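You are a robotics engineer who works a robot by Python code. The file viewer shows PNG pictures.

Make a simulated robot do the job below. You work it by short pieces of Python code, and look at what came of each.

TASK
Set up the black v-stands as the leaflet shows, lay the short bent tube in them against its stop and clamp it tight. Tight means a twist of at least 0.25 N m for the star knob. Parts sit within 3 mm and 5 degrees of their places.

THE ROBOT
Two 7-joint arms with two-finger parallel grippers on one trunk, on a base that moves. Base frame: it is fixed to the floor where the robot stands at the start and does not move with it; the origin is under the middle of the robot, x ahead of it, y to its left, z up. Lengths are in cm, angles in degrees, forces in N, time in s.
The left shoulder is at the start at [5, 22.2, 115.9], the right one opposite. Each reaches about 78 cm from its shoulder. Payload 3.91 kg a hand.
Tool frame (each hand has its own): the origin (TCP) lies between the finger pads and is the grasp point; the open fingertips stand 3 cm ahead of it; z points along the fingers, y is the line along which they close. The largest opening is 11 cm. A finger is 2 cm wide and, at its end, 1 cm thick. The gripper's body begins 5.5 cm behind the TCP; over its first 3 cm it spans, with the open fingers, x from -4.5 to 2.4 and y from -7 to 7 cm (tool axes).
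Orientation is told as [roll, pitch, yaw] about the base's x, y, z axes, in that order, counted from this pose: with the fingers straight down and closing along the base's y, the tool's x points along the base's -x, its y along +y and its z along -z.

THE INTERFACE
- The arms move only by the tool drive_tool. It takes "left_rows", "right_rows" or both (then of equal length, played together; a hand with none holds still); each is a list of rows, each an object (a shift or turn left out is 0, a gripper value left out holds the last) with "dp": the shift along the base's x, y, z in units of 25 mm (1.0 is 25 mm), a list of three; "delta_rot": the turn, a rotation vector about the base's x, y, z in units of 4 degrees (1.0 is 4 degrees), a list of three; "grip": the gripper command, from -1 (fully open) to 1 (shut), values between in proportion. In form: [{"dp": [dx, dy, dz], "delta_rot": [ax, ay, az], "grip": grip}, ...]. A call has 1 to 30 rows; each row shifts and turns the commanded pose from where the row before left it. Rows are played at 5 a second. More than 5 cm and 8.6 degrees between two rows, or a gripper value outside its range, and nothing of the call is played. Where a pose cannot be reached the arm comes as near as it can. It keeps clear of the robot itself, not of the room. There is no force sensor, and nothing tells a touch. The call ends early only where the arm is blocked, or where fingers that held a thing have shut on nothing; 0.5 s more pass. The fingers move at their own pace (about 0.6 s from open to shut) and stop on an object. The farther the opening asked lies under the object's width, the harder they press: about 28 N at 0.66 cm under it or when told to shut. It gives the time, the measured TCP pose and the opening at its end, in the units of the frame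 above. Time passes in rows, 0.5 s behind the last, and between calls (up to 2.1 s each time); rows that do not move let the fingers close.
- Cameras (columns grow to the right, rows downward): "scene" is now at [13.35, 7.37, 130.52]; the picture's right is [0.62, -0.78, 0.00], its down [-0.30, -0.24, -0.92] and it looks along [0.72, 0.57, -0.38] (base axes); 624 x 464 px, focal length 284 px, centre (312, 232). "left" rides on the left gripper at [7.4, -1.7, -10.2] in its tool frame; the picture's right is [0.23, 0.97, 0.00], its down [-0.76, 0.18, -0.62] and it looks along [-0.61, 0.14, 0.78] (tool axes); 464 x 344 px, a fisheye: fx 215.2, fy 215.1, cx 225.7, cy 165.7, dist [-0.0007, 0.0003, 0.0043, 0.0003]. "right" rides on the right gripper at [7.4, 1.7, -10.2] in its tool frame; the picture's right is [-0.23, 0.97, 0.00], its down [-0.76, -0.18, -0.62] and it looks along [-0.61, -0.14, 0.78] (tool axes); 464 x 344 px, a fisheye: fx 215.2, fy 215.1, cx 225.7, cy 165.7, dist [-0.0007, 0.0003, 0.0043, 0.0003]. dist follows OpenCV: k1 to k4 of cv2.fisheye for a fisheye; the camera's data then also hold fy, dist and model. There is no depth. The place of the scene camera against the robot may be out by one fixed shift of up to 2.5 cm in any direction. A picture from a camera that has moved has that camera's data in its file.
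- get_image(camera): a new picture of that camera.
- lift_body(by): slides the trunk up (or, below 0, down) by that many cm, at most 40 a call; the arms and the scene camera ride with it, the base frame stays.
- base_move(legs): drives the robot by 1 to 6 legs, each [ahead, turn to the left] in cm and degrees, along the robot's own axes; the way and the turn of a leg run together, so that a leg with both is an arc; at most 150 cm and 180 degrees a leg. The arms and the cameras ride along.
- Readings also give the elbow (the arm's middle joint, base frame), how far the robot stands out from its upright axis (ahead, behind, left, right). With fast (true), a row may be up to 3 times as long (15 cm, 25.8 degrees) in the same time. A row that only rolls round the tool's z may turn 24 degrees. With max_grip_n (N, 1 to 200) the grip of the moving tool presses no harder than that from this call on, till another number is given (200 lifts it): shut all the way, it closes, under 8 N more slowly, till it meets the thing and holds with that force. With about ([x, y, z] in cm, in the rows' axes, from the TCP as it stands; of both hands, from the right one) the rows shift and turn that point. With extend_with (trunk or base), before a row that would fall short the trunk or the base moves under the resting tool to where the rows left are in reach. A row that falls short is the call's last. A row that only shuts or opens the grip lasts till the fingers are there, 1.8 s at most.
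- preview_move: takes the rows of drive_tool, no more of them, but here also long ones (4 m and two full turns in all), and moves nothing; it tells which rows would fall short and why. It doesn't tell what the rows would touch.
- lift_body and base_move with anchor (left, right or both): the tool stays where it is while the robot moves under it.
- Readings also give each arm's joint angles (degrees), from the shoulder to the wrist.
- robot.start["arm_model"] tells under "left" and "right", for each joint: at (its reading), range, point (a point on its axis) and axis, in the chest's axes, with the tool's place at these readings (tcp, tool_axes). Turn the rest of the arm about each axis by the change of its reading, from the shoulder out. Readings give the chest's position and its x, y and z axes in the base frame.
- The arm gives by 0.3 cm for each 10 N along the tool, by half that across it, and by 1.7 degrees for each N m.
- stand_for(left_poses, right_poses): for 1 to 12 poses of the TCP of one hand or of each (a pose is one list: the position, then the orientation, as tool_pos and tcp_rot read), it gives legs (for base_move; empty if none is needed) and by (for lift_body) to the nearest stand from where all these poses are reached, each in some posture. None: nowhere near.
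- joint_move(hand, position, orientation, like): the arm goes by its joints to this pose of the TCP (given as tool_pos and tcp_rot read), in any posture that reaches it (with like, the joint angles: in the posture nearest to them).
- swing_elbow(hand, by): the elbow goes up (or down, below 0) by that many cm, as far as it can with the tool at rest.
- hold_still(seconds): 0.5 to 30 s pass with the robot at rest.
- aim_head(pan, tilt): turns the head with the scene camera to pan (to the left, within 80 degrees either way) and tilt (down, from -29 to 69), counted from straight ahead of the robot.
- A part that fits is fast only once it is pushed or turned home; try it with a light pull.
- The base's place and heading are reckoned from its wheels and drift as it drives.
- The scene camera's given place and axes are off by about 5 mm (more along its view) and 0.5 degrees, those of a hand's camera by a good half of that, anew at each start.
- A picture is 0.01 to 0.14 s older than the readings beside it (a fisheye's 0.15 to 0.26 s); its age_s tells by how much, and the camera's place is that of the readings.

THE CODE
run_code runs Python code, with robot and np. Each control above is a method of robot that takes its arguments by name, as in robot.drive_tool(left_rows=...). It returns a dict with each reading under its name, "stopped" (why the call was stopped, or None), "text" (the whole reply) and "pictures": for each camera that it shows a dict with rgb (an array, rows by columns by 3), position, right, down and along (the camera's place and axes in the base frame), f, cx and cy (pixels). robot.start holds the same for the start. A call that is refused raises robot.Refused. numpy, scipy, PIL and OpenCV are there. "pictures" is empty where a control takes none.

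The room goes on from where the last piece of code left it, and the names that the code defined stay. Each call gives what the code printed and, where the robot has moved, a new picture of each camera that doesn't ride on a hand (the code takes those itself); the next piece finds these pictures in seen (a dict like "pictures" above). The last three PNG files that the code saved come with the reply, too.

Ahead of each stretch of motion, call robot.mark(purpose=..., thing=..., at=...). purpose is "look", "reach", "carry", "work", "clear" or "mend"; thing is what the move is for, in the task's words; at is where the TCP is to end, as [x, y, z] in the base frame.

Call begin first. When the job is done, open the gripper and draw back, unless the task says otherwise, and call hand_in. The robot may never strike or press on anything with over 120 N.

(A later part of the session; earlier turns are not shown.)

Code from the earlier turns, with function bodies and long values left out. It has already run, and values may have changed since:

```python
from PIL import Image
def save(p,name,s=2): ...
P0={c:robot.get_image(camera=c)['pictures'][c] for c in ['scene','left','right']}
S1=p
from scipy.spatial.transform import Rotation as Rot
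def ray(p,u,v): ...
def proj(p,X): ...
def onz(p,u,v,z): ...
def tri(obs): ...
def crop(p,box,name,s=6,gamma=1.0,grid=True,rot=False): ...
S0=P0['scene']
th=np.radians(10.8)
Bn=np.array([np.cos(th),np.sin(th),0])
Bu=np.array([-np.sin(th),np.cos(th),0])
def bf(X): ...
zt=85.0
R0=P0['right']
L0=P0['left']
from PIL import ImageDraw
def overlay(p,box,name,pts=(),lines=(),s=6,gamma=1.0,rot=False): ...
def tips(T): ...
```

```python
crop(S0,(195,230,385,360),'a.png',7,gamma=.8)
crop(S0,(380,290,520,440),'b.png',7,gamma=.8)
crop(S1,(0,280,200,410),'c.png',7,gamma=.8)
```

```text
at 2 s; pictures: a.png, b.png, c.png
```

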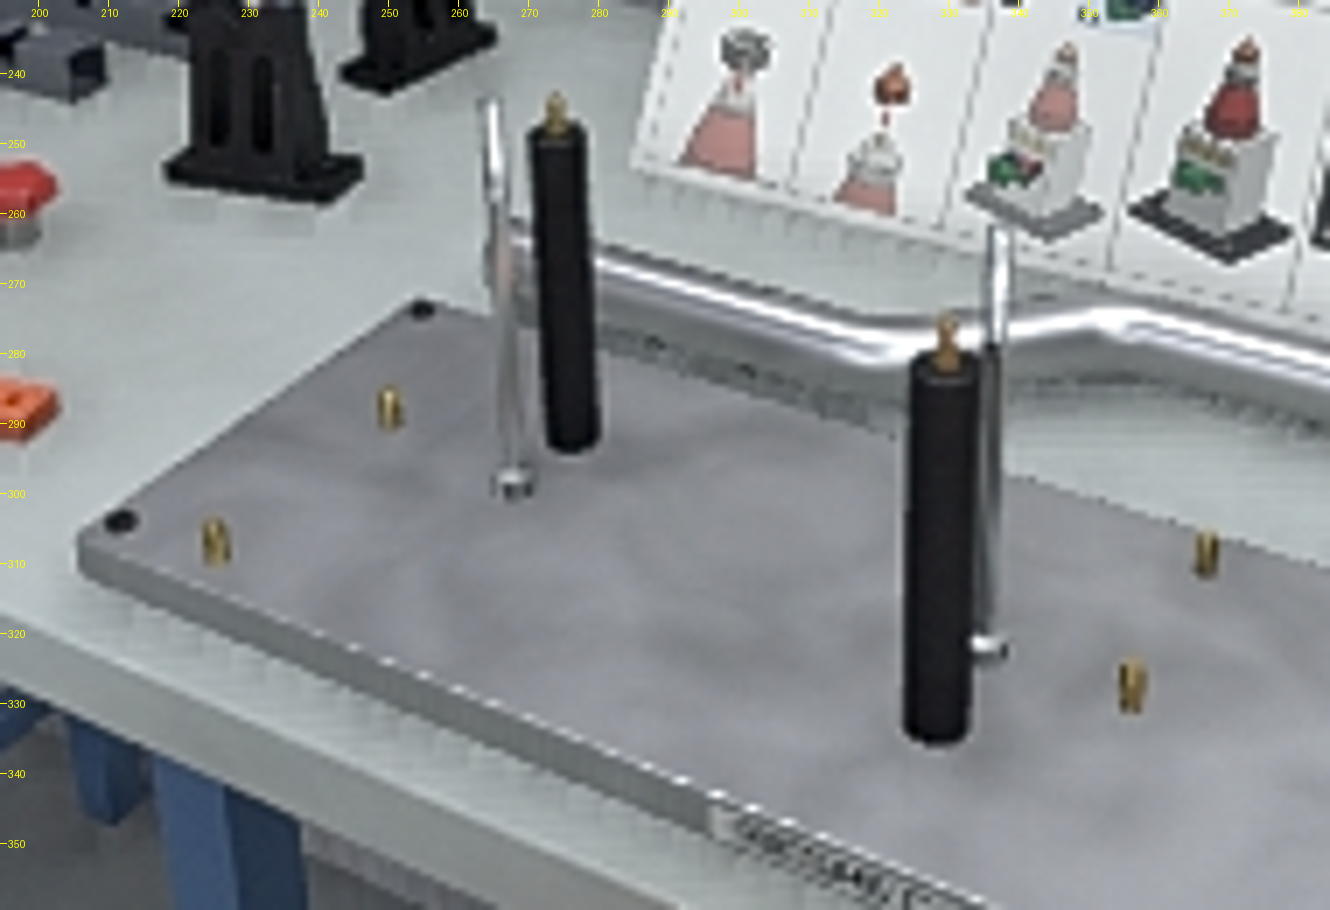

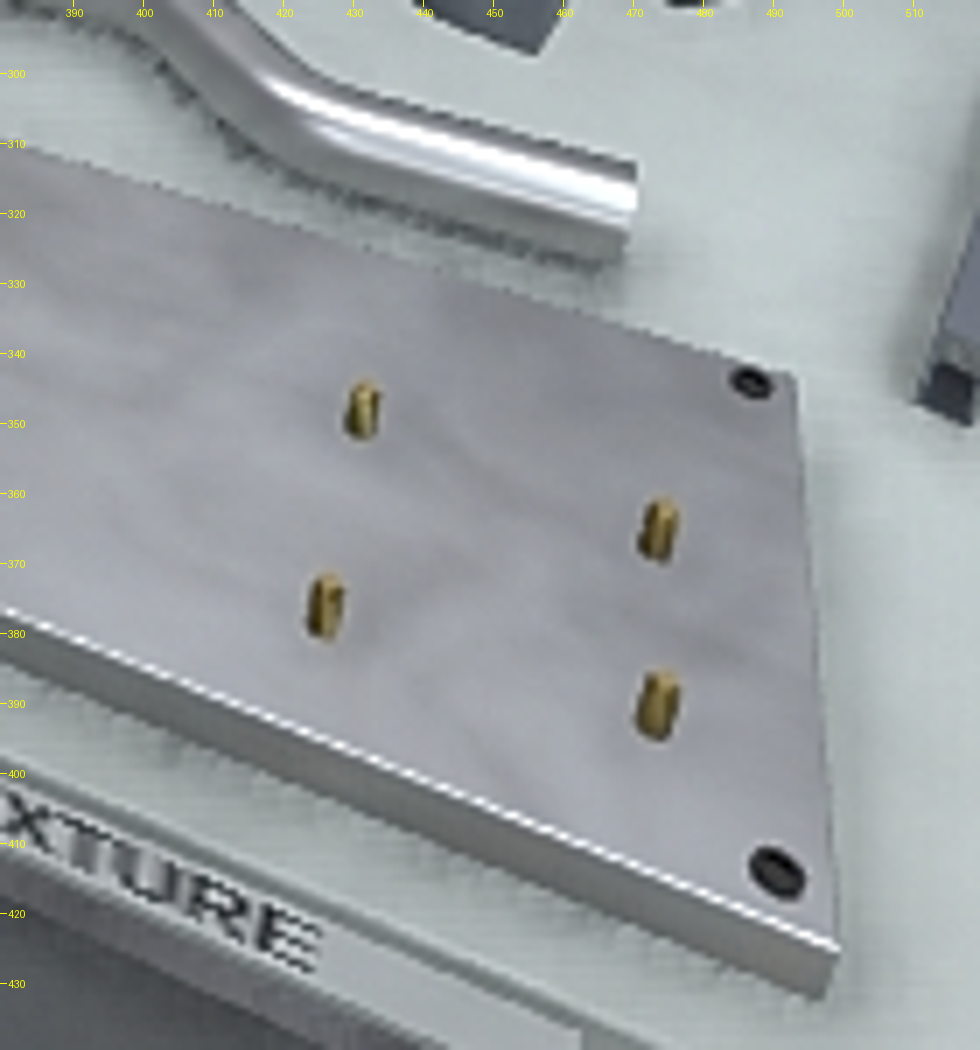

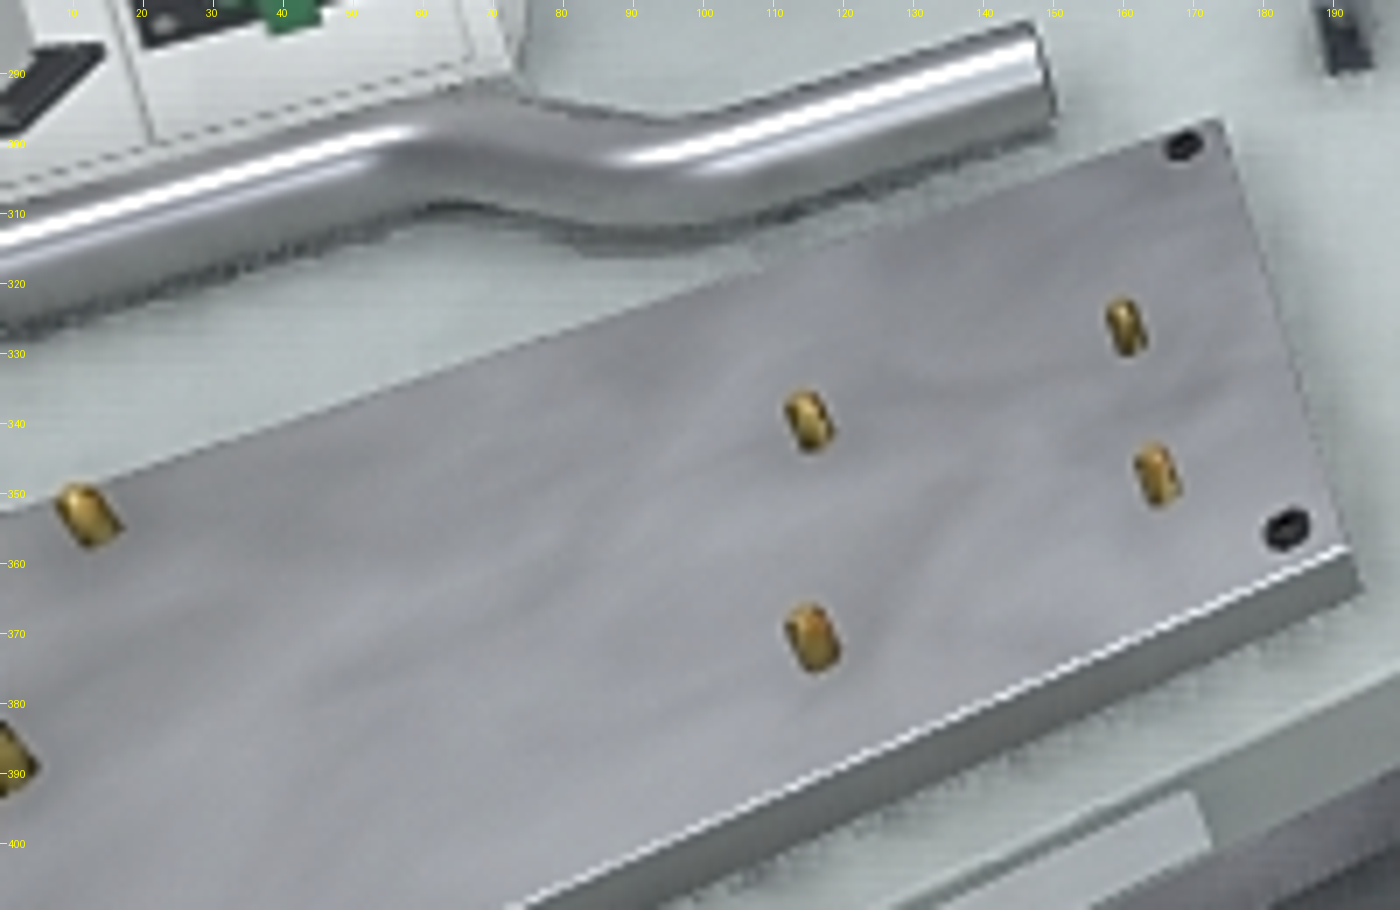

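```python
from scipy.optimize import least_squares
PICS={}  # name -> dict(p,cam,stance,heading)
def reg(name,p,cam,stance,heading): PICS[name]=dict(p=p,cam=cam,stance=stance,heading=heading)
reg('S0',S0,'scene',0,0);reg('S1',S1,'scene',0,0);reg('L0',L0,'left',0,0);reg('R0',R0,'right',0,0)
OBS=[]; FIX={}
def ob(pic,sig=0.5,**kw):
    global OBS
    for k,v in kw.items():
        OBS=[o for o in OBS if not(o[0]==pic and o[1]==k)]
        if v is not None: OBS.append((pic,k,np.array(v,float),sig))
ob('S0',bFL=(211.7,303.9),bBL=(254.7,273.6),bFR=(490.5,414.2),bBR=(486.7,344.1),p1f=(225.2,306.9),p1b=(250,287.9),p2f=(356.1,327.4),p2b=(366.8,308.6),p3f=(426,376.2),p3b=(431.3,348.1),p4f=(473.4,390.3),p4b=(473.5,365.3),nut1=(267.7,298.6),nut2=(335.3,322.3),st1=(264.4,244),st2=(337.1,262.5),h1=(273.7,243.3),h2=(329.7,275))
ob('S1',bFR=(183.3,355),bBR=(168.5,300.2),p2b=(12.2,353.1),p3f=(115.6,370.6),p3b=(115.1,339.6),p4f=(164.8,347.2),p4b=(160.3,326.1))
ob('L0',bFL=(299,115.2),bBL=(284.3,172.7),bFR=(59.4,114.2),p1f=(280.8,115),p1b=(274,150.3),p2f=(147,141.2),p3f=(88.7,120.3),p4f=(68,124.4),p4b=(74.6,143.2),nut1=(247,144),nut2=(167.8,140.6),h2=(150,166))
ob('R0',sig=.8,bFL=(424.5,91.7),bBL=(420,134.7),p1f=(416.5,95.9),p1b=(414.8,121.4),nut1=(400.7,123.5),st1=(429.7,151),h1=(424.5,157.8),bFR=(250.7,150.7),p4f=(262.7,157),p4b=(268.5,171.5),p3f=(287.3,146),p3b=(292.7,165.3))
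# finger tip (centre of end face) of the left hand as known points
FIX['lt1']=(np.array([35.55,43.19+5.9,115.31]),.25);FIX['lt2']=(np.array([35.55,43.19-5.9,115.31]),.25)
FIX['rt1']=(np.array([27.69,2.35+5.9,121.05]),.25);FIX['rt2']=(np.array([27.69,2.35-5.9,121.05]),.25)
ob('S0',sig=1,lt1=(191,210.5),lt2=(238,226.5)); ob('S0',sig=3,rt1=(450,287)); ob('S1',sig=3,rt2=(193,251))
CAL={'scene':np.zeros(9),'left':np.zeros(6),'right':np.zeros(6)}; ST={0:np.zeros(3)}; PT={}; STC={0:np.zeros(2)}
def st_T(s,v=None):
    v=ST[s] if v is None else v
    R=Rot.from_euler('z',v[2],degrees=True).as_matrix(); c=np.r_[STC[s],0]
    return R,c-R@c+np.r_[v[:2],0]
def corr(p,cam,heading=0,cal=None,RT=None):
    c=(cal or CAL)[cam]; q=dict(p)
    M=np.c_[p['right'],p['down'],p['along']]
    pos=p['position']+M@c[:3]
    if cam=='scene': pos=pos+Rot.from_euler('z',heading,degrees=True).apply(c[6:9])
    M=M@Rot.from_rotvec(np.radians(c[3:6])).as_matrix()
    if RT is not None: pos=RT[0]@pos+RT[1]; M=RT[0]@M
    q.update(position=pos,right=M[:,0],down=M[:,1],along=M[:,2]); return q
def W(name):
    d=PICS[name]; return corr(d['p'],d['cam'],d['heading'],RT=st_T(d['stance']))
SAMEZ=[['bFL','bBL','bFR','bBR'],['p1f','p1b','p2f','p2b','p3f','p3b','p4f','p4b'],['nut1','nut2']]
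VERT=[('nut1','st1'),('nut2','st2')]
def BA(verbose=True):
    names=sorted({o[1] for o in OBS}); 
    for n in names:
        if n not in PT:
            oo=[(W(o[0]),*o[2]) for o in OBS if o[1]==n]
            PT[n]=FIX[n][0].copy() if n in FIX else (tri(oo)[0] if len(oo)>1 else onz(*oo[0],87))
    sts=[s for s in ST if s!=0]
    x0=np.r_[CAL['scene'],CAL['left'],CAL['right'],np.ravel([ST[s] for s in sts]),np.ravel([PT[n] for n in names])]
    bypic={}
    for o in OBS: bypic.setdefault(o[0],[]).append(o)
    def un(x):
        cal={'scene':x[:9],'left':x[9:15],'right':x[15:21]}; st={0:np.zeros(3)}
        for i,s in enumerate(sts): st[s]=x[21+3*i:24+3*i]
        return cal,st,dict(zip(names,x[21+3*len(sts):].reshape(-1,3)))
    def res(x):
        cal,st,pt=un(x); r=[]
        for k,oo in bypic.items():
            d=PICS[k]; q=corr(d['p'],d['cam'],d['heading'],cal,st_T(d['stance'],st[d['stance']]))
            r.append(((np.atleast_2d(proj(q,[pt[o[1]] for o in oo]))-[o[2] for o in oo])/np.array([o[3] for o in oo])[:,None]).ravel())
        r.append(cal['scene']/[.5,.5,.8,.5,.5,.5,.7,.7,.7]); r+= [cal[c]/[.25,.25,.35,.3,.3,.3] for c in('left','right')]
        r+=[st[s]/[3,3,3] for s in sts]
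        r+=[(pt[n]-FIX[n][0])/FIX[n][1] for n in FIX if n in pt]
        for g in SAMEZ:
            z=np.array([pt[n][2] for n in g if n in pt]); 
            if len(z): r.append((z-z.mean())/.02)
        r+=[(pt[a]-pt[b])[:2]/.03 for a,b in VERT if a in pt and b in pt]
        return np.concatenate(r)
    s=least_squares(res,x0,loss='soft_l1',f_scale=2)
    cal,st,pt=un(s.x); CAL.update(cal);ST.update(st);PT.update(pt)
    if verbose:
        print('cost',s.cost,CAL,ST)
        for o in OBS:
            e=proj(W(o[0]),PT[o[1]])-o[2]
            if np.linalg.norm(e)>2*o[3]: print('  res',o[0],o[1],e)
BA()
for n in PT: print(n,PT[n],bf(PT[n]))
```

```text
cost 6.353007595857154 {'scene': array([ 0.12,  0.53, -0.55,  0.28, -0.13, -0.08,  0.29, -0.5 , -0.79]), 'left': array([-0.05,  0.12, -0.13, -0.  , -0.07,  0.05]), 'right': array([ 0.02,  0.02, -0.2 , -0.02,  0.1 ,  0.07])} {0: array([0., 0., 0.])}
bBL [59.37 64.35 86.83] [70.38 52.09 86.83]
bBR [69.94  6.39 86.83] [69.9  -6.82 86.83]
bFL [43.11 61.4  86.83] [53.85 52.23 86.83]
bFR [53.75  3.39 86.83] [53.43 -6.74 86.83]
h1 [ 56.06  52.06 101.12] [ 64.83  40.64 101.12]
h2 [ 53.03  33.61 100.61] [ 58.39  23.08 100.61]
lt1 [ 35.48  49.1  115.23] [ 44.05  41.58 115.23]
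lt2 [ 35.58  37.24 115.25] [ 41.93  29.91 115.25]
nut1 [53.25 52.29 86.82] [62.1  41.39 86.82]
nut2 [56.37 34.06 86.82] [61.76 22.89 86.82]
p1b [53.05 58.86 87.39] [63.14 47.88 87.39]
p1f [44.03 57.14 87.39] [53.96 47.88 87.39]
p2b [64.48 30.49 87.39] [69.05 17.87 87.39]
p2f [57.2  29.17 87.39] [61.65 17.93 87.39]
p3b [61.27 14.7  87.39] [62.94  2.96 87.39]
p3f [54.04 13.39 87.39] [55.59  3.03 87.39]
p4b [61.82  7.38 87.38] [62.11 -4.34 87.38]
p4f [56.14  6.31 87.39] [56.33 -4.32 87.39]
rt1 [ 27.68   8.5  121.09] [ 28.78   3.17 121.09]
rt2 [ 27.69  -3.67 121.03] [ 26.51  -8.79 121.03]
st1 [ 53.25  52.29 101.88] [ 62.1   41.38 101.88]
st2 [ 56.37  34.06 101.87] [ 61.76  22.89 101.87]
at 2 s; pictures: none, as the robot has not moved
```

```python
th=np.radians(10.4); Bn=np.array([np.cos(th),np.sin(th),0]); Bu=np.array([-np.sin(th),np.cos(th),0])
w0,w1=W('S0'),W('S1')
def height(p,uvb,uvt,zb):
    B=onz(p,*uvb,zb); o,d=ray(p,*uvt); t=((B-o)[:2]@d[:2])/(d[:2]@d[:2]); return (o+t*d)[2]
print('plate bottom',height(w0,(499,425),(497,432.3),86.7),height(w1,(192,357.5),(194,364),86.7))
zt=85.2
for n,p,c in [('A',w0,[(218.3,255.5),(241.3,258.5),(246.3,255)]),('B',w0,[(243.3,241),(249.5,243),(265.2,235.3)]),('C',w1,[(119.3,252.8),(151,257.8),(159.3,252)]),('stop',w1,[(395.7,248.3),(411.7,260.3),(421.7,257.7)]),('strap',w0,[(167.2,287.5),(198,292.5),(203,288.5)])]:
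    X=np.array([bf(onz(p,*q,zt)) for q in c]); print(n,X,np.linalg.norm(np.diff(X,axis=0),axis=1),(X[0]+X[2])/2)
for q in [(244,252),(346,224)]: print('leaf',bf(onz(w1,*q,zt)))
for q in [(286,253),(411,283)]: print('laser leaf',bf(onz(w0,*q,zt)))
print(bf(tri([(w0,429,183.5),(w1,35.5,167)])[0]), bf(tri([(w0,305,171.5),(W('R0'),437,237)])[0]))
print('strap2',bf(onz(W('R0'),456,162,86)))
print('tube',[bf(onz(w0,*q,86.4)) for q in [(264,266),(320,280),(355,278),(402,290),(421,307),(470,320)]])
for n in PT: print(n,bf(PT[n]))
```

```text
plate bottom 85.13100957248685 85.02361774175422
A [[75.77 72.97 85.2 ]
 [77.76 64.56 85.2 ]
 [80.57 64.78 85.2 ]] [8.65 2.82] [78.17 68.88 85.2 ]
B [[89.24 73.55 85.2 ]
 [88.9  70.27 85.2 ]
 [97.7  69.56 85.2 ]] [3.3  8.83] [93.47 71.55 85.2 ]
C [[101.39   2.49  85.2 ]
 [ 93.62  -4.91  85.2 ]
 [ 95.76  -7.27  85.2 ]] [10.72  3.18] [98.57 -2.39 85.2 ]
stop [[ 60.93 -66.42  85.2 ]
 [ 54.07 -65.33  85.2 ]
 [ 53.48 -68.73  85.2 ]] [6.95 3.45] [ 57.2  -67.57  85.2 ]
strap [[54.62 71.05 85.2 ]
 [56.94 61.57 85.2 ]
 [58.95 61.88 85.2 ]] [9.76 2.04] [56.78 66.47 85.2 ]
leaf [ 82.76 -27.9   85.2 ]
leaf [ 81.56 -64.17  85.2 ]
laser leaf [88.27 53.6  85.2 ]
laser leaf [88.93 11.64 85.2 ]
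[104.58  12.53 110.73] [104.55  55.1  110.88]
strap2 [98.27 86.94 86.  ]
tube [array([75.47, 53.36, 86.4 ]), array([76.38, 34.45, 86.4 ]), array([82.06, 26.08, 86.4 ]), array([82.22, 12.91, 86.4 ]), array([76.96,  7.29, 86.4 ]), array([77.22, -3.31, 86.4 ])]
bBL [70.01 52.58 86.83]
bBR [69.94 -6.34 86.83]
bFL [53.49 52.6  86.83]
bFR [53.48 -6.36 86.83]
h1 [ 64.54  41.09 101.12]
h2 [ 58.22  23.49 100.61]
lt1 [ 43.76  41.89 115.23]
lt2 [ 41.72  30.21 115.25]
nut1 [61.81 41.82 86.82]
nut2 [61.6  23.32 86.82]
p1b [62.8  48.32 87.39]
p1f [53.62 48.26 87.39]
p2b [68.92 18.35 87.39]
p2f [61.53 18.36 87.39]
p3b [62.91  3.4  87.39]
p3f [55.57  3.42 87.39]
p4b [62.14 -3.91 87.38]
p4f [56.36 -3.92 87.39]
rt1 [ 28.76   3.37 121.09]
rt2 [ 26.57  -8.61 121.03]
st1 [ 61.81  41.82 101.88]
st2 [ 61.59  23.32 101.87]
at 2 s; pictures: none, as the robot has not moved
```

```python
def fb(w,u,z): return Bn*w+Bu*u+np.array([0,0,z])
def show(r):
    print({k:r[k] for k in r if k not in('text','pictures','chest axes','arm_model')})
robot.mark(purpose='reach',thing='black v-stand (long foot)',at=list(map(float,fb(98.5,-2.4,93))))
r=robot.base_move(legs=[[29.7,-25]]); print(r['text']); LAST=r
def snap(name,cam,stance):
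    r=robot.get_image(camera=cam); p=r['pictures'][cam]
    reg(name,p,cam,stance,LAST['robot x, y, heading'][2]); PICS[name]['r']={k:v for k,v in LAST.items() if k!='pictures'}
    return p
def newstance(s,prev):
    c=np.array(LAST['robot x, y, heading'][:2]); R,t=st_T(prev)
    STC[s]=c; ST[s]=np.r_[(R@np.r_[c,0]+t)[:2]-c,ST[prev][2]]
newstance(1,0); CS=1
save(snap('S2','scene',1),'a.png'); save(snap('L1','left',1),'b.png'); save(snap('R1','right',1),'c.png')
```

```text
time: 4.0
left_tool_pos: [78.14, 19.03, 118.15]
left_tcp_rot: [0.0, 0.0, -23.8]
left_opening: 11.0
left_joint angles: [-2.2, 121.2, 15.8, 94.5, 122.5, -98.9, 12.2]
left_elbow: [54.01, 34.35, 131.6]
right_tool_pos: [54.49, -15.2, 124.02]
right_tcp_rot: [0.1, 0.0, -23.9]
right_opening: 11.04
right_joint angles: [117.8, 6.0, -64.2, 93.2, -57.9, 113.6, -79.3]
right_elbow: [47.01, -40.0, 130.3]
trunk travel left (down, up): [-40.1, 8.1]
robot x, y, heading: [27.92, -5.75, -24.0]
stands out: [40.1, 29.3, 54.1, 29.5]
chest position: [28.15, -6.09, 115.95]
chest axes: [[0.9144, -0.4048, -0.0004], [0.4048, 0.9144, 0.0], [0.0003, -0.0002, 1.0]]
head pan, tilt: [-22.0, 28.0]
at 4 s; pictures: scene, a.png, b.png, c.png
```

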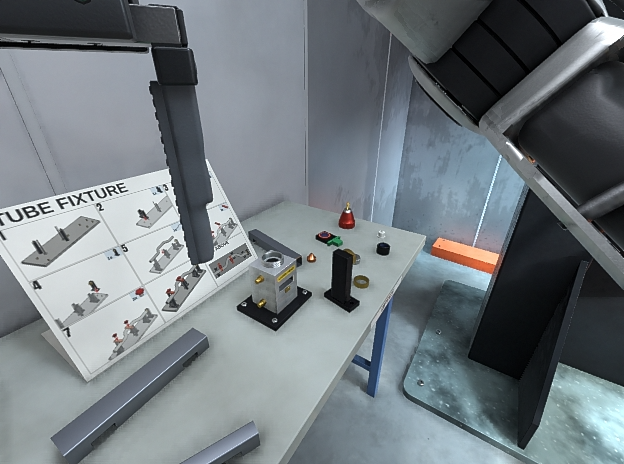

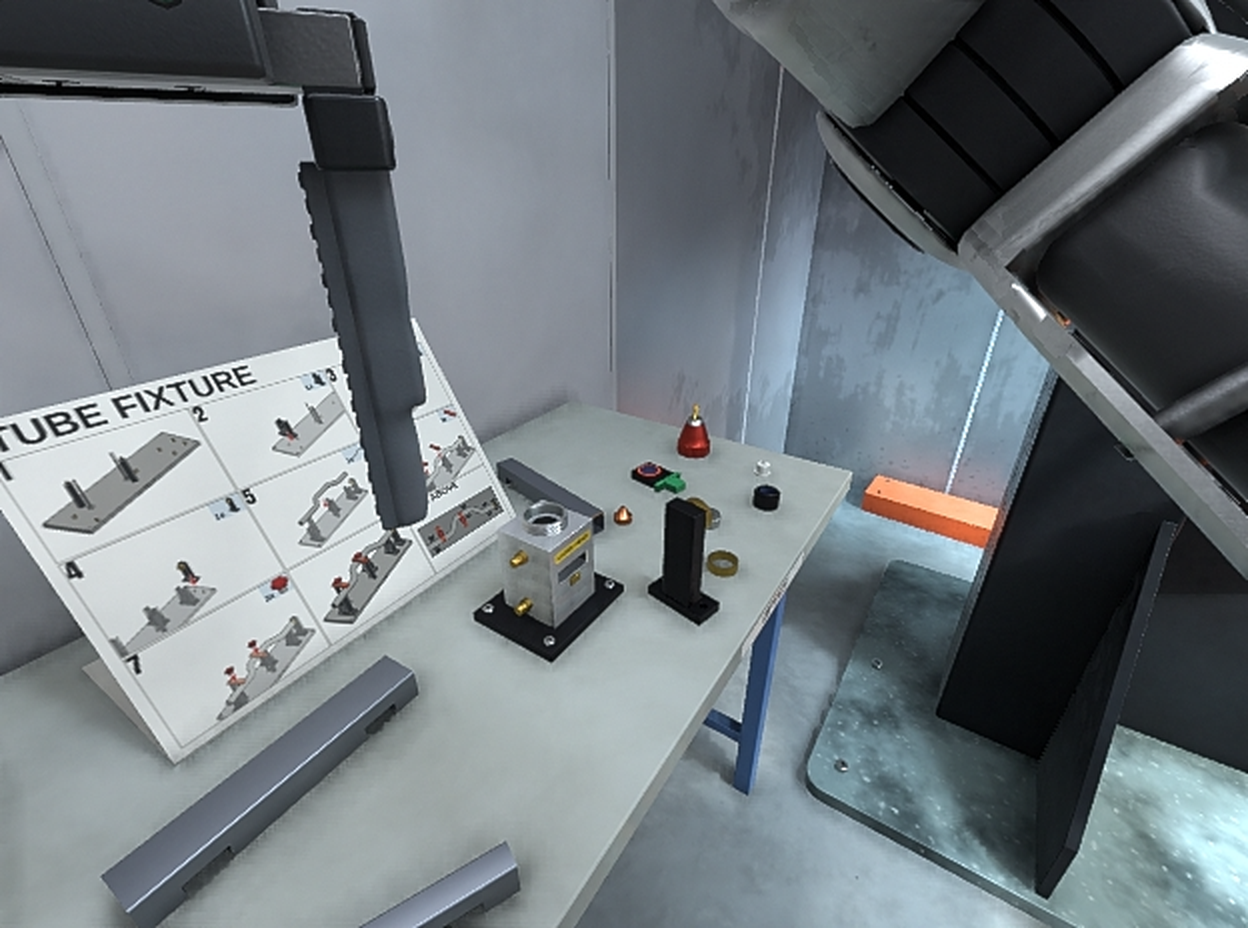

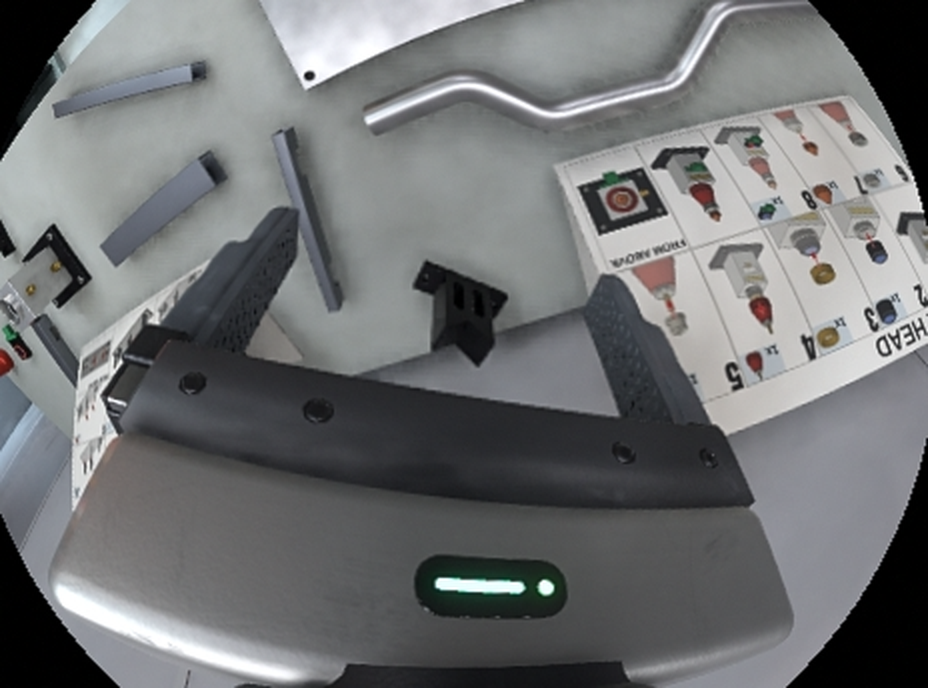

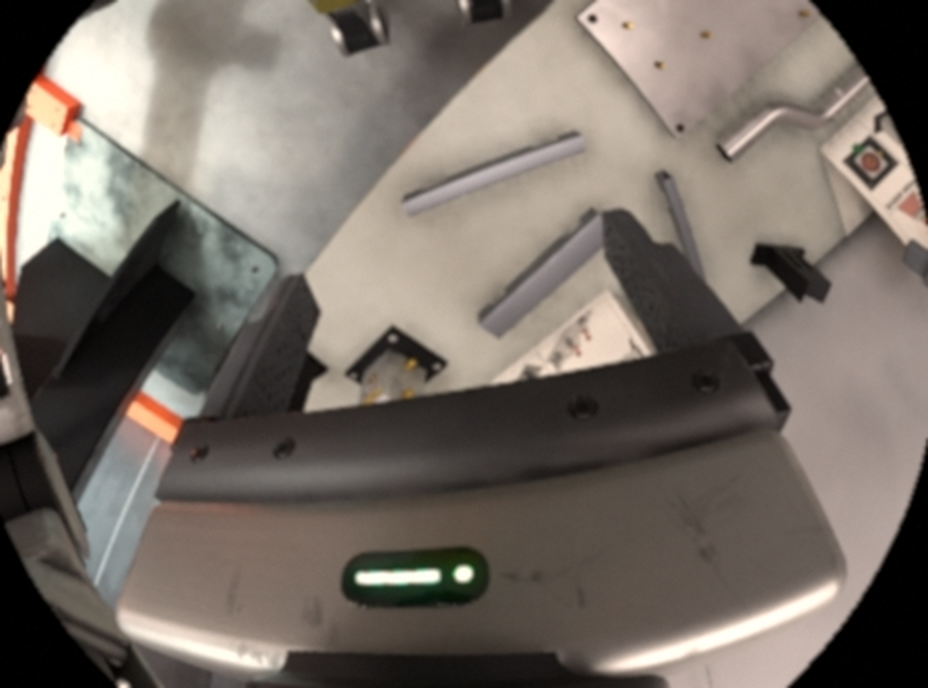

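```python
S2=PICS['S2']['p'];L1=PICS['L1']['p'];R1=PICS['R1']['p']
crop(S2,(305,235,385,320),'a.png',11,gamma=.45)
crop(L1,(195,115,270,195),'b.png',12,gamma=.45)
crop(S2,(0,170,260,385),'c.png',5,grid=False)
```

```text
at 4 s; pictures: a.png, b.png, c.png
```

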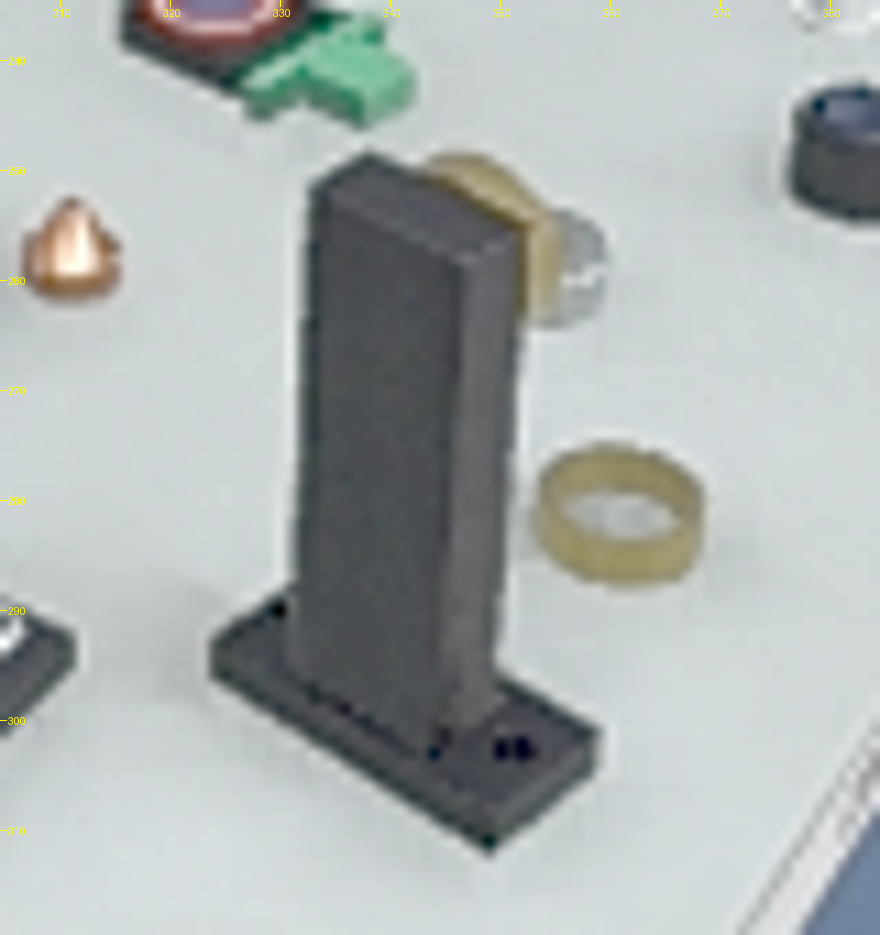

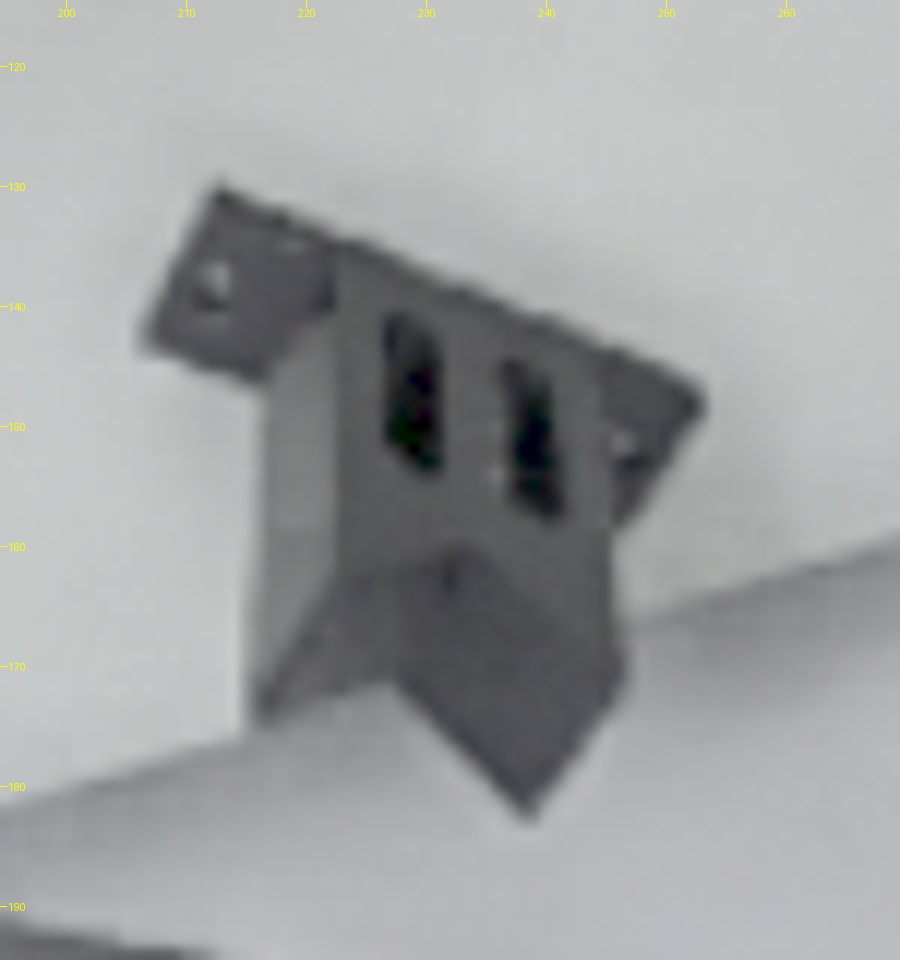

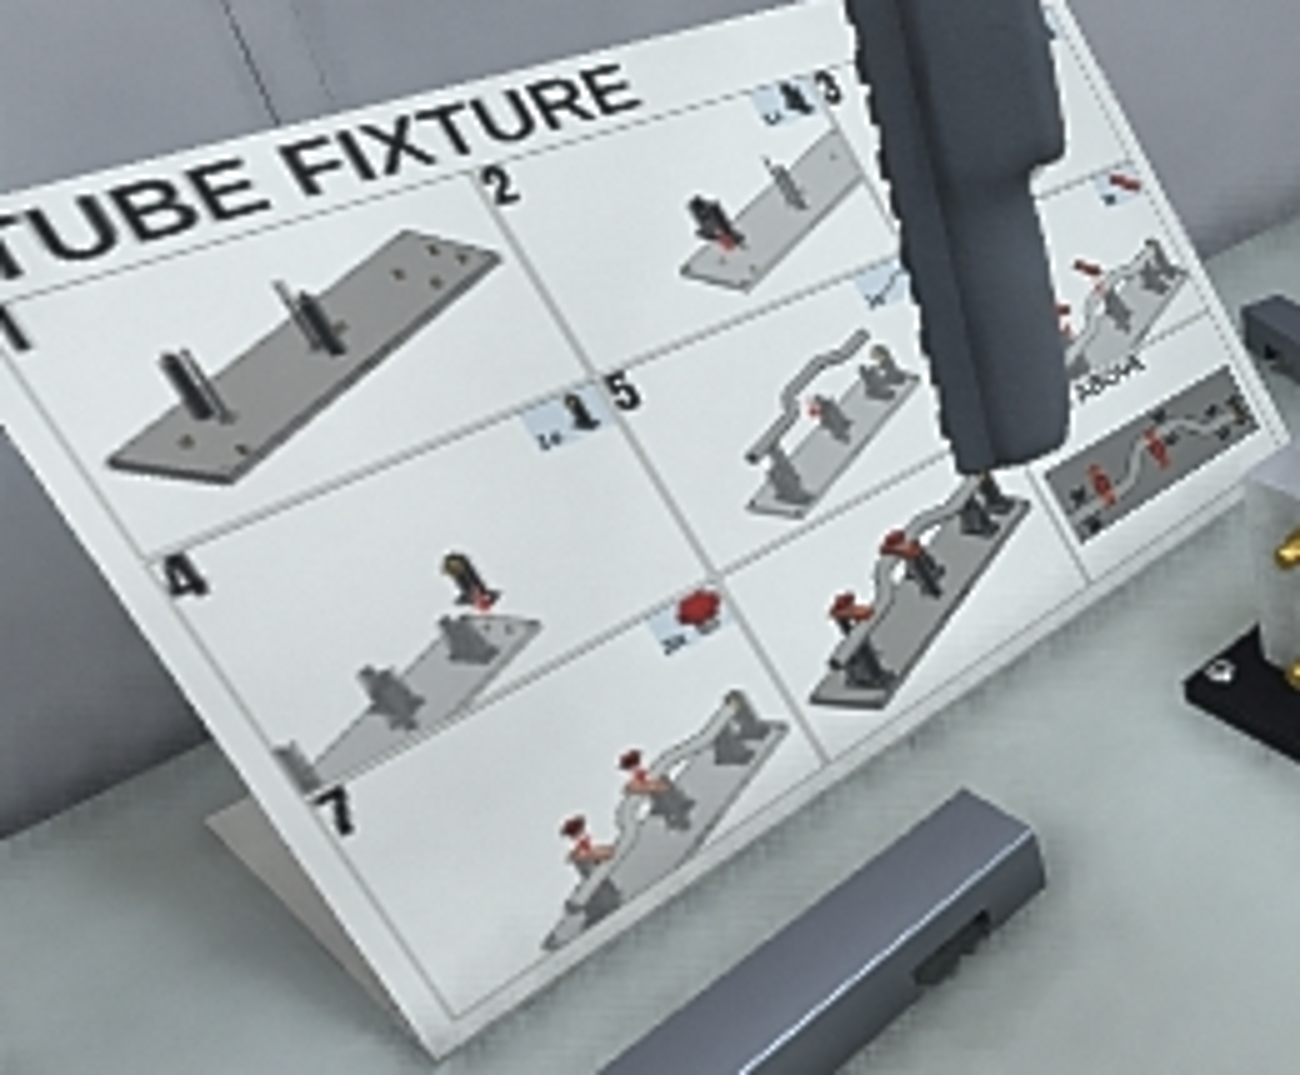

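```python
def blob(p,uv,r=4,mode='dark'):
    a=p['rgb'].astype(float); u,v=uv
    for it in range(4):
        x0,y0=int(round(u)),int(round(v)); R=r+2
        ys,xs=np.mgrid[max(y0-R,0):min(y0+R+1,a.shape[0]),max(x0-R,0):min(x0+R+1,a.shape[1])]
        c=a[ys,xs]
        g={'dark':-c.mean(2),'bright':c.mean(2),'brass':-c[...,2]}[mode]
        d=np.hypot(xs-u,ys-v); bg=np.median(g[(d>r)&(d<=R)])
        w=np.clip(g-bg,0,None)*(d<=r); m=w.max(); w=np.clip(w-.15*m,0,.55*m)
        u,v=(w*xs).sum()/w.sum(),(w*ys).sum()/w.sum()
    return np.round([u,v],2)
ob('L1',bBR=blob(L1,(154.5,37.5),5))
ob('R1',sig=.6,bBR=blob(R1,(340,64)),bFR=blob(R1,(296.5,9.5)),p4f=blob(R1,(314,12.5),4,'brass'),p4b=blob(R1,(329.5,32.5),4,'brass'),p3b=blob(R1,(352.5,17),4,'brass'),p2b=blob(R1,(402,7),4,'brass'))
print(OBS[-7:])
def mosaic(items,name,cols=None):
    ims=[overlay(p,box,'tmp.png',s=s,gamma=g,**(k[0] if k else {})) for p,box,s,g,*k in items]
    cols=cols or len(ims); w=max(i.width for i in ims);h=max(i.height for i in ims)
    M=Image.new('RGB',(w*cols,h*((len(ims)+cols-1)//cols)))
    for i,im in enumerate(ims): M.paste(im,(i%cols*w,i//cols*h))
    M.save(name)
    import os; os.remove('tmp.png')
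mosaic([(S1,(325,195,395,265),8,.7),(S2,(230,260,320,335),7,.7),(R1,(165,150,235,215),8,.7),(L1,(0,100,70,170),8,.7)],'a.png',2)
```

```text
[('L1', 'bBR', array([154.21,  37.5 ]), 0.5), ('R1', 'bBR', array([339.73,  63.6 ]), 0.6), ('R1', 'bFR', array([295.78,   8.89]), 0.6), ('R1', 'p4f', array([312.85,  12.23]), 0.6), ('R1', 'p4b', array([329.09,  32.14]), 0.6), ('R1', 'p3b', array([352.25,  16.93]), 0.6), ('R1', 'p2b', array([401.39,   6.58]), 0.6)]
at 4 s; pictures: a.png
```

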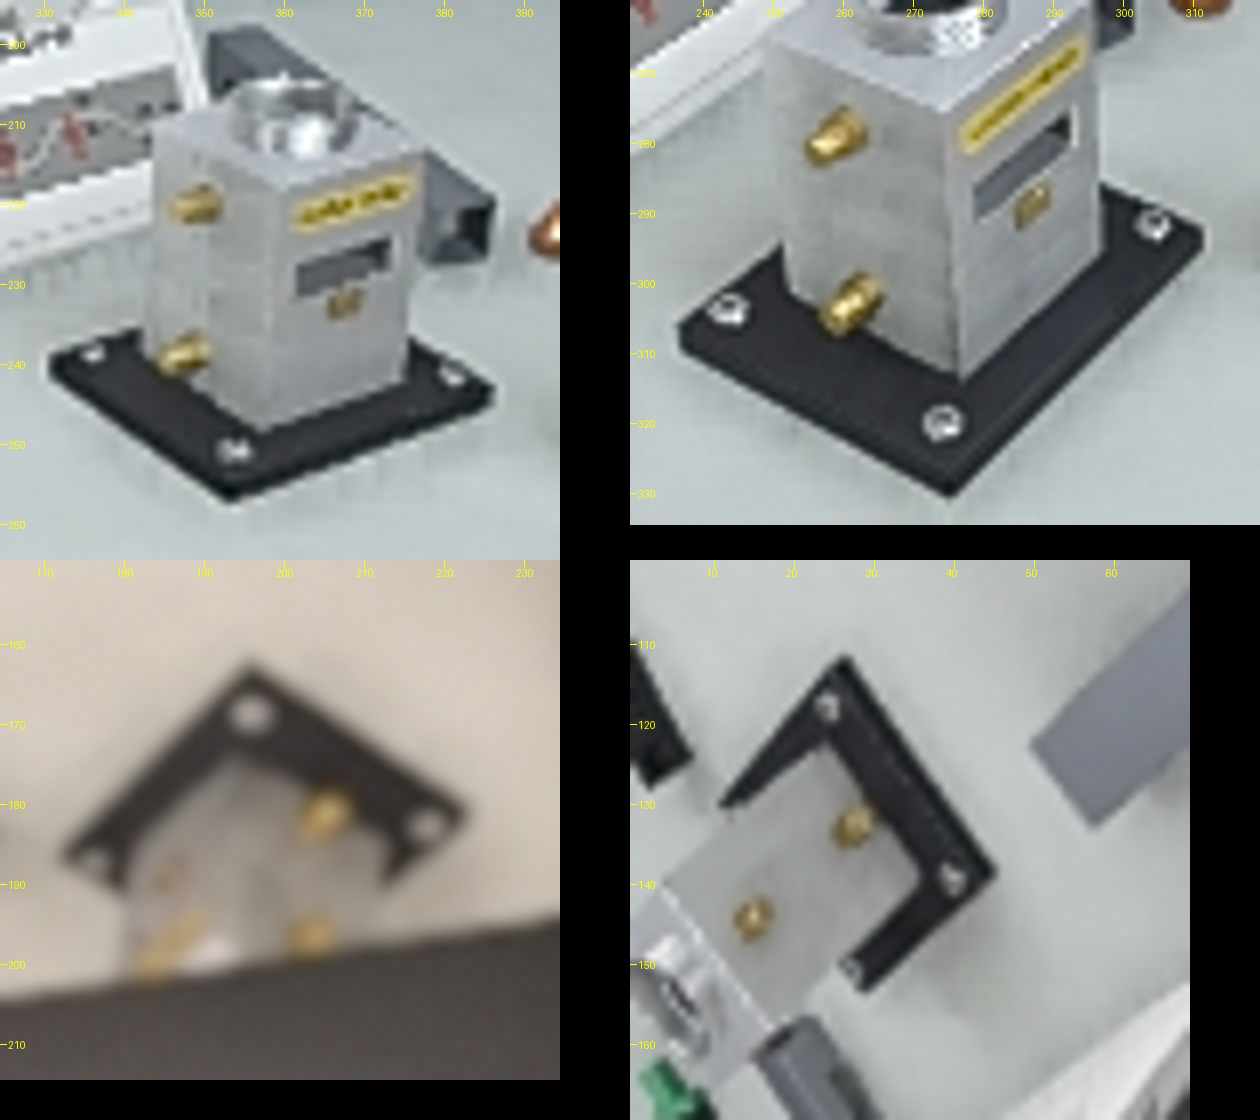

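```python
ob('S1',lb1=(353.7,250.6),lb2=(336.2,238.8),lb3=(381,241.2))
ob('S2',lb1=(274.1,319.9),lb2=(243.3,303.6),lb3=(304.2,291.5))
ob('R1',lb1=(195.8,168.4),lb2=(217.8,182.2),lb3=(176.3,187.2))
ob('L1',lb1=(24.3,117.6),lb2=(39.9,139.1))
SAMEZ.append(['lb1','lb2','lb3'])
ob('S1',sig=.7,c1=(151,257.8),c2=(124.8,215.2));ob('L1',sig=.7,c1=(212.7,129.5),c2=(238.5,183.2))
BA()
w0,w1,w2,wl1,wr1=[W(n) for n in('S0','S1','S2','L1','R1')]
for n in['bFR','bBR','bFL','c1','c2','lb1']: print(n,bf(PT[n]))
from scipy.spatial import ConvexHull
from scipy.special import erf
def box(x0,x1,y0,y1,z0,z1): return np.array([[x,y,z] for x in(x0,x1) for y in(y0,y1) for z in(z0,z1)],float)
def prism(poly,T): return np.array([[x,y,z] for x,z in poly for y in(-T/2,T/2)],float)
def stand_parts(s):
    P=[box(-s['L']/2,s['L']/2,-s['W']/2,s['W']/2,0,s['Hf'])]
    bw=lambda z: s['b']+(s['t']-s['b'])*min((z-s['Hf'])/(s['H1']-s['Hf']),1)
    P.append(prism([(-s['b'],s['Hf']),(s['b'],s['Hf']),(s['t'],s['H1']),(-s['t'],s['H1']),(0,s['Hv'])],s['T']))
    for g in(-1,1): P.append(prism([(0,1),(0,s['Hv']),(g*s['t'],s['H']),(g*s['t'],1)],s['T']))
    return P
def stop_parts(s):
    return [box(-s['L']/2,s['L']/2,-s['W']/2,s['W']/2,0,s['Hf']),box(-s['t'],s['t'],s['y']-s['T']/2,s['y']+s['T']/2,0.1,s['H'])]
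def pose_bench(w,u,z,yaw,rx=0,ry=0):
    return Rot.from_euler('z',yaw+np.degrees(th),degrees=True).as_matrix()@Rot.from_euler('xy',[rx,ry],degrees=True).as_matrix(),fb(w,u,z)
def sdf2(p,parts,R,t,xy):
    D=np.full(len(xy),1e3)
    for V in parts:
        q=proj(p,V@R.T+t); eq=ConvexHull(q).equations
        D=np.minimum(D,(xy@eq[:,:2].T+eq[:,2]).max(1))
    return D
def edges_of(V):
    h=ConvexHull(V); E={}
    for s,e in zip(h.simplices,h.equations):
        for a,b in((0,1),(1,2),(0,2)): E.setdefault(tuple(sorted((s[a],s[b]))),[]).append(e[:3])
    return [(V[a],V[b]) for (a,b),n in E.items() if abs(n[0]@n[1])<.9999]
def wire(parts,R,t): return [[R@a+t,R@b+t] for V in parts for a,b in edges_of(V)]
from scipy.ndimage import map_coordinates, gaussian_filter
def edgepts(p,box_,lo=80,mingrad=14):
    # sub-pixel edge points with a dark side; returns xy, outward normal
    g=gaussian_filter(p['rgb'].astype(float)@[.3,.59,.11],.6); gy,gx=np.gradient(g); m=np.hypot(gx,gy)
    x0,y0,x1,y1=box_; ys,xs=np.mgrid[max(y0,2):min(y1,g.shape[0]-2),max(x0,2):min(x1,g.shape[1]-2)]; ys=ys.ravel();xs=xs.ravel()
    k=m[ys,xs]>mingrad; ys,xs=ys[k],xs[k]; n=np.c_[gx[ys,xs],gy[ys,xs]]/m[ys,xs][:,None]
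    f=lambda A,d:map_coordinates(A,[ys+d*n[:,1],xs+d*n[:,0]],order=3)
    a,b,c=f(m,-1),m[ys,xs],f(m,1); k=(b>=a)&(b>=c)&(np.minimum(f(g,-2.5),f(g,-1.7))<lo)
    d=.5*(a-c)/(a-2*b+c-1e-9)
    return (np.c_[xs,ys]+d[:,None]*n)[k],n[k]
def silsamples(p,parts,R,t,E):
    pass
def fit_sil(views,model,x0,sig,gates=(4,2.5,1.5,1.0),lo=80,verbose=True):
    # views: list of (pic, optional mask fn); model(x)->(parts,R,t) or list per view; works in a local pinhole so lines stay straight
    x=np.array(x0,float); sig=np.array(sig,float); data=[]
    for i,(p,*mk) in enumerate(views):
        parts,R,t=model(x,i); A=np.vstack(parts)@R.T+t; q=proj(p,A)
        bx=[int(q[:,0].min()-7),int(q[:,1].min()-7),int(q[:,0].max()+8),int(q[:,1].max()+8)]
        xy,n=edgepts(p,bx,lo,mingrad=10)
        if mk: k=mk[0](xy[:,0],xy[:,1]); xy,n=xy[k],n[k]
        al=A.mean(0)-p['position']; al/=np.linalg.norm(al); ri=np.cross(p['down'],al); ri/=np.linalg.norm(ri)
        v=dict(position=p['position'],right=ri,down=np.cross(al,ri),along=al,f=p['f'],cx=0,cy=0)
        cv=lambda xy:np.atleast_2d(proj(v,[sum(ray(p,*a)) for a in xy]))
        data.append((v,cv(xy),cv(xy+.5*n)))
    for gate in gates:
        sel=[]
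        for i,(v,xy,xy2) in enumerate(data):
            d=sdf2(v,*model(x,i),xy); d2=sdf2(v,*model(x,i),xy2); sel.append(xy[(abs(d)<gate)&(d2-d>.38)])
        def res(x): return np.concatenate([sdf2(data[i][0],*model(x,i),sel[i])/.35 for i in range(len(data))]+[(x-x0)/sig])
        s=least_squares(res,x,loss='soft_l1',x_scale=sig); x=s.x
    if verbose:
        cov=np.linalg.inv(s.jac.T@s.jac)
        print('n',[len(a) for a in sel],'rms',[round(float(np.sqrt(np.mean(sdf2(data[i][0],*model(x,i),sel[i])**2))),2) for i in range(len(data))]); print(' x ',x,'\n sd',np.sqrt(np.diag(cov)))
    return x
def autobox(p,A,m=10):
    q=proj(p,A); h,w=p['rgb'].shape[:2]
    return (max(0,int(q[:,0].min()-m)),max(0,int(q[:,1].min()-m)),min(w,int(q[:,0].max()+m)),min(h,int(q[:,1].max()+m)))
def item(p,parts,R,t,size=620,g=.5,pts=(),m=10):
    b=autobox(p,np.vstack([np.vstack(parts)@R.T+t]+[np.atleast_2d(a) for a in pts]),m); s=max(1,size//max(b[2]-b[0],b[3]-b[1]))
    return (p,b,s,g,dict(lines=wire(parts,R,t),pts=pts))
KS=['L','W','Hf','b','t','H1','Hv','H','T']
mC=lambda x,i=0:(stand_parts(dict(zip(KS,x[4:]))),*pose_bench(*x[:4]))
xC=fit_sil([(w1,),(wl1,),(wr1,)],mC,[98.5,-2.4,85.2,44,10.8,3,.8,2.9,2.3,7.5,7.8,10.1,2.4],[1,1,.3,5]+[.5]*9)
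KT=['L','W','Hf','t','H','T','y']
mT=lambda x,i=0:(stop_parts(dict(zip(KT,x[4:]))),*pose_bench(*x[:4]))
print([bf(onz(w2,*q,85.2)) for q in[(323.5,296),(349,312),(359,304.5)]])
xT=fit_sil([(w1,lambda x,y:y>226),(w2,lambda x,y:(y>265)|(x<342))],mT,[57.2,-67.6,85.2,-9,7.4,3,.8,1.8,11,1.6,0],[1,1,.3,5]+[.5]*7)
mosaic([item(p,*mC(xC),size=460) for p in(w1,wl1,wr1)]+[item(p,*mT(xT),size=460) for p in(w1,w2)],'a.png',3)
```

```text
cost 10.842896759795881 {'scene': array([ 0.12,  0.51, -0.51,  0.23, -0.17, -0.11,  0.3 , -0.53, -0.78]), 'left': array([-0.05,  0.11, -0.11, -0.01, -0.04,  0.01]), 'right': array([ 0.06, -0.  , -0.27,  0.04,  0.06,  0.11])} {0: array([0., 0., 0.]), 1: array([-0.36, -0.28,  0.02])}
bFR [53.57 -6.38 86.73]
bBR [70.11 -6.33 86.73]
bFL [53.52 52.67 86.73]
c1 [94.31 -4.67 84.66]
c2 [102.61  -1.63  95.5 ]
lb1 [ 65.77 -54.54  85.63]
n [82, 170, 97] rms [0.37, 0.2, 0.42]
 x  [99.36 -2.15 84.76 42.82 10.84  3.59  0.97  2.74  2.72  7.49  8.53 10.87
  3.55] 
 sd [0.02 0.01 0.04 0.22 0.04 0.06 0.07 0.05 0.02 0.5  0.08 0.05 0.04]
[array([ 61.47, -66.75,  85.2 ]), array([ 54.28, -65.43,  85.2 ]), array([ 53.52, -68.72,  85.2 ])]
n [93, 134] rms [0.18, 0.12]
 x  [ 57.71 -68.11  84.73 -10.91   7.43   3.4    1.11   2.08  11.23   1.47
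   0.44] 
 sd [0.04 0.07 0.06 0.43 0.05 0.06 0.05 0.07 0.57 0.18 0.03]
at 4 s; pictures: a.png
```

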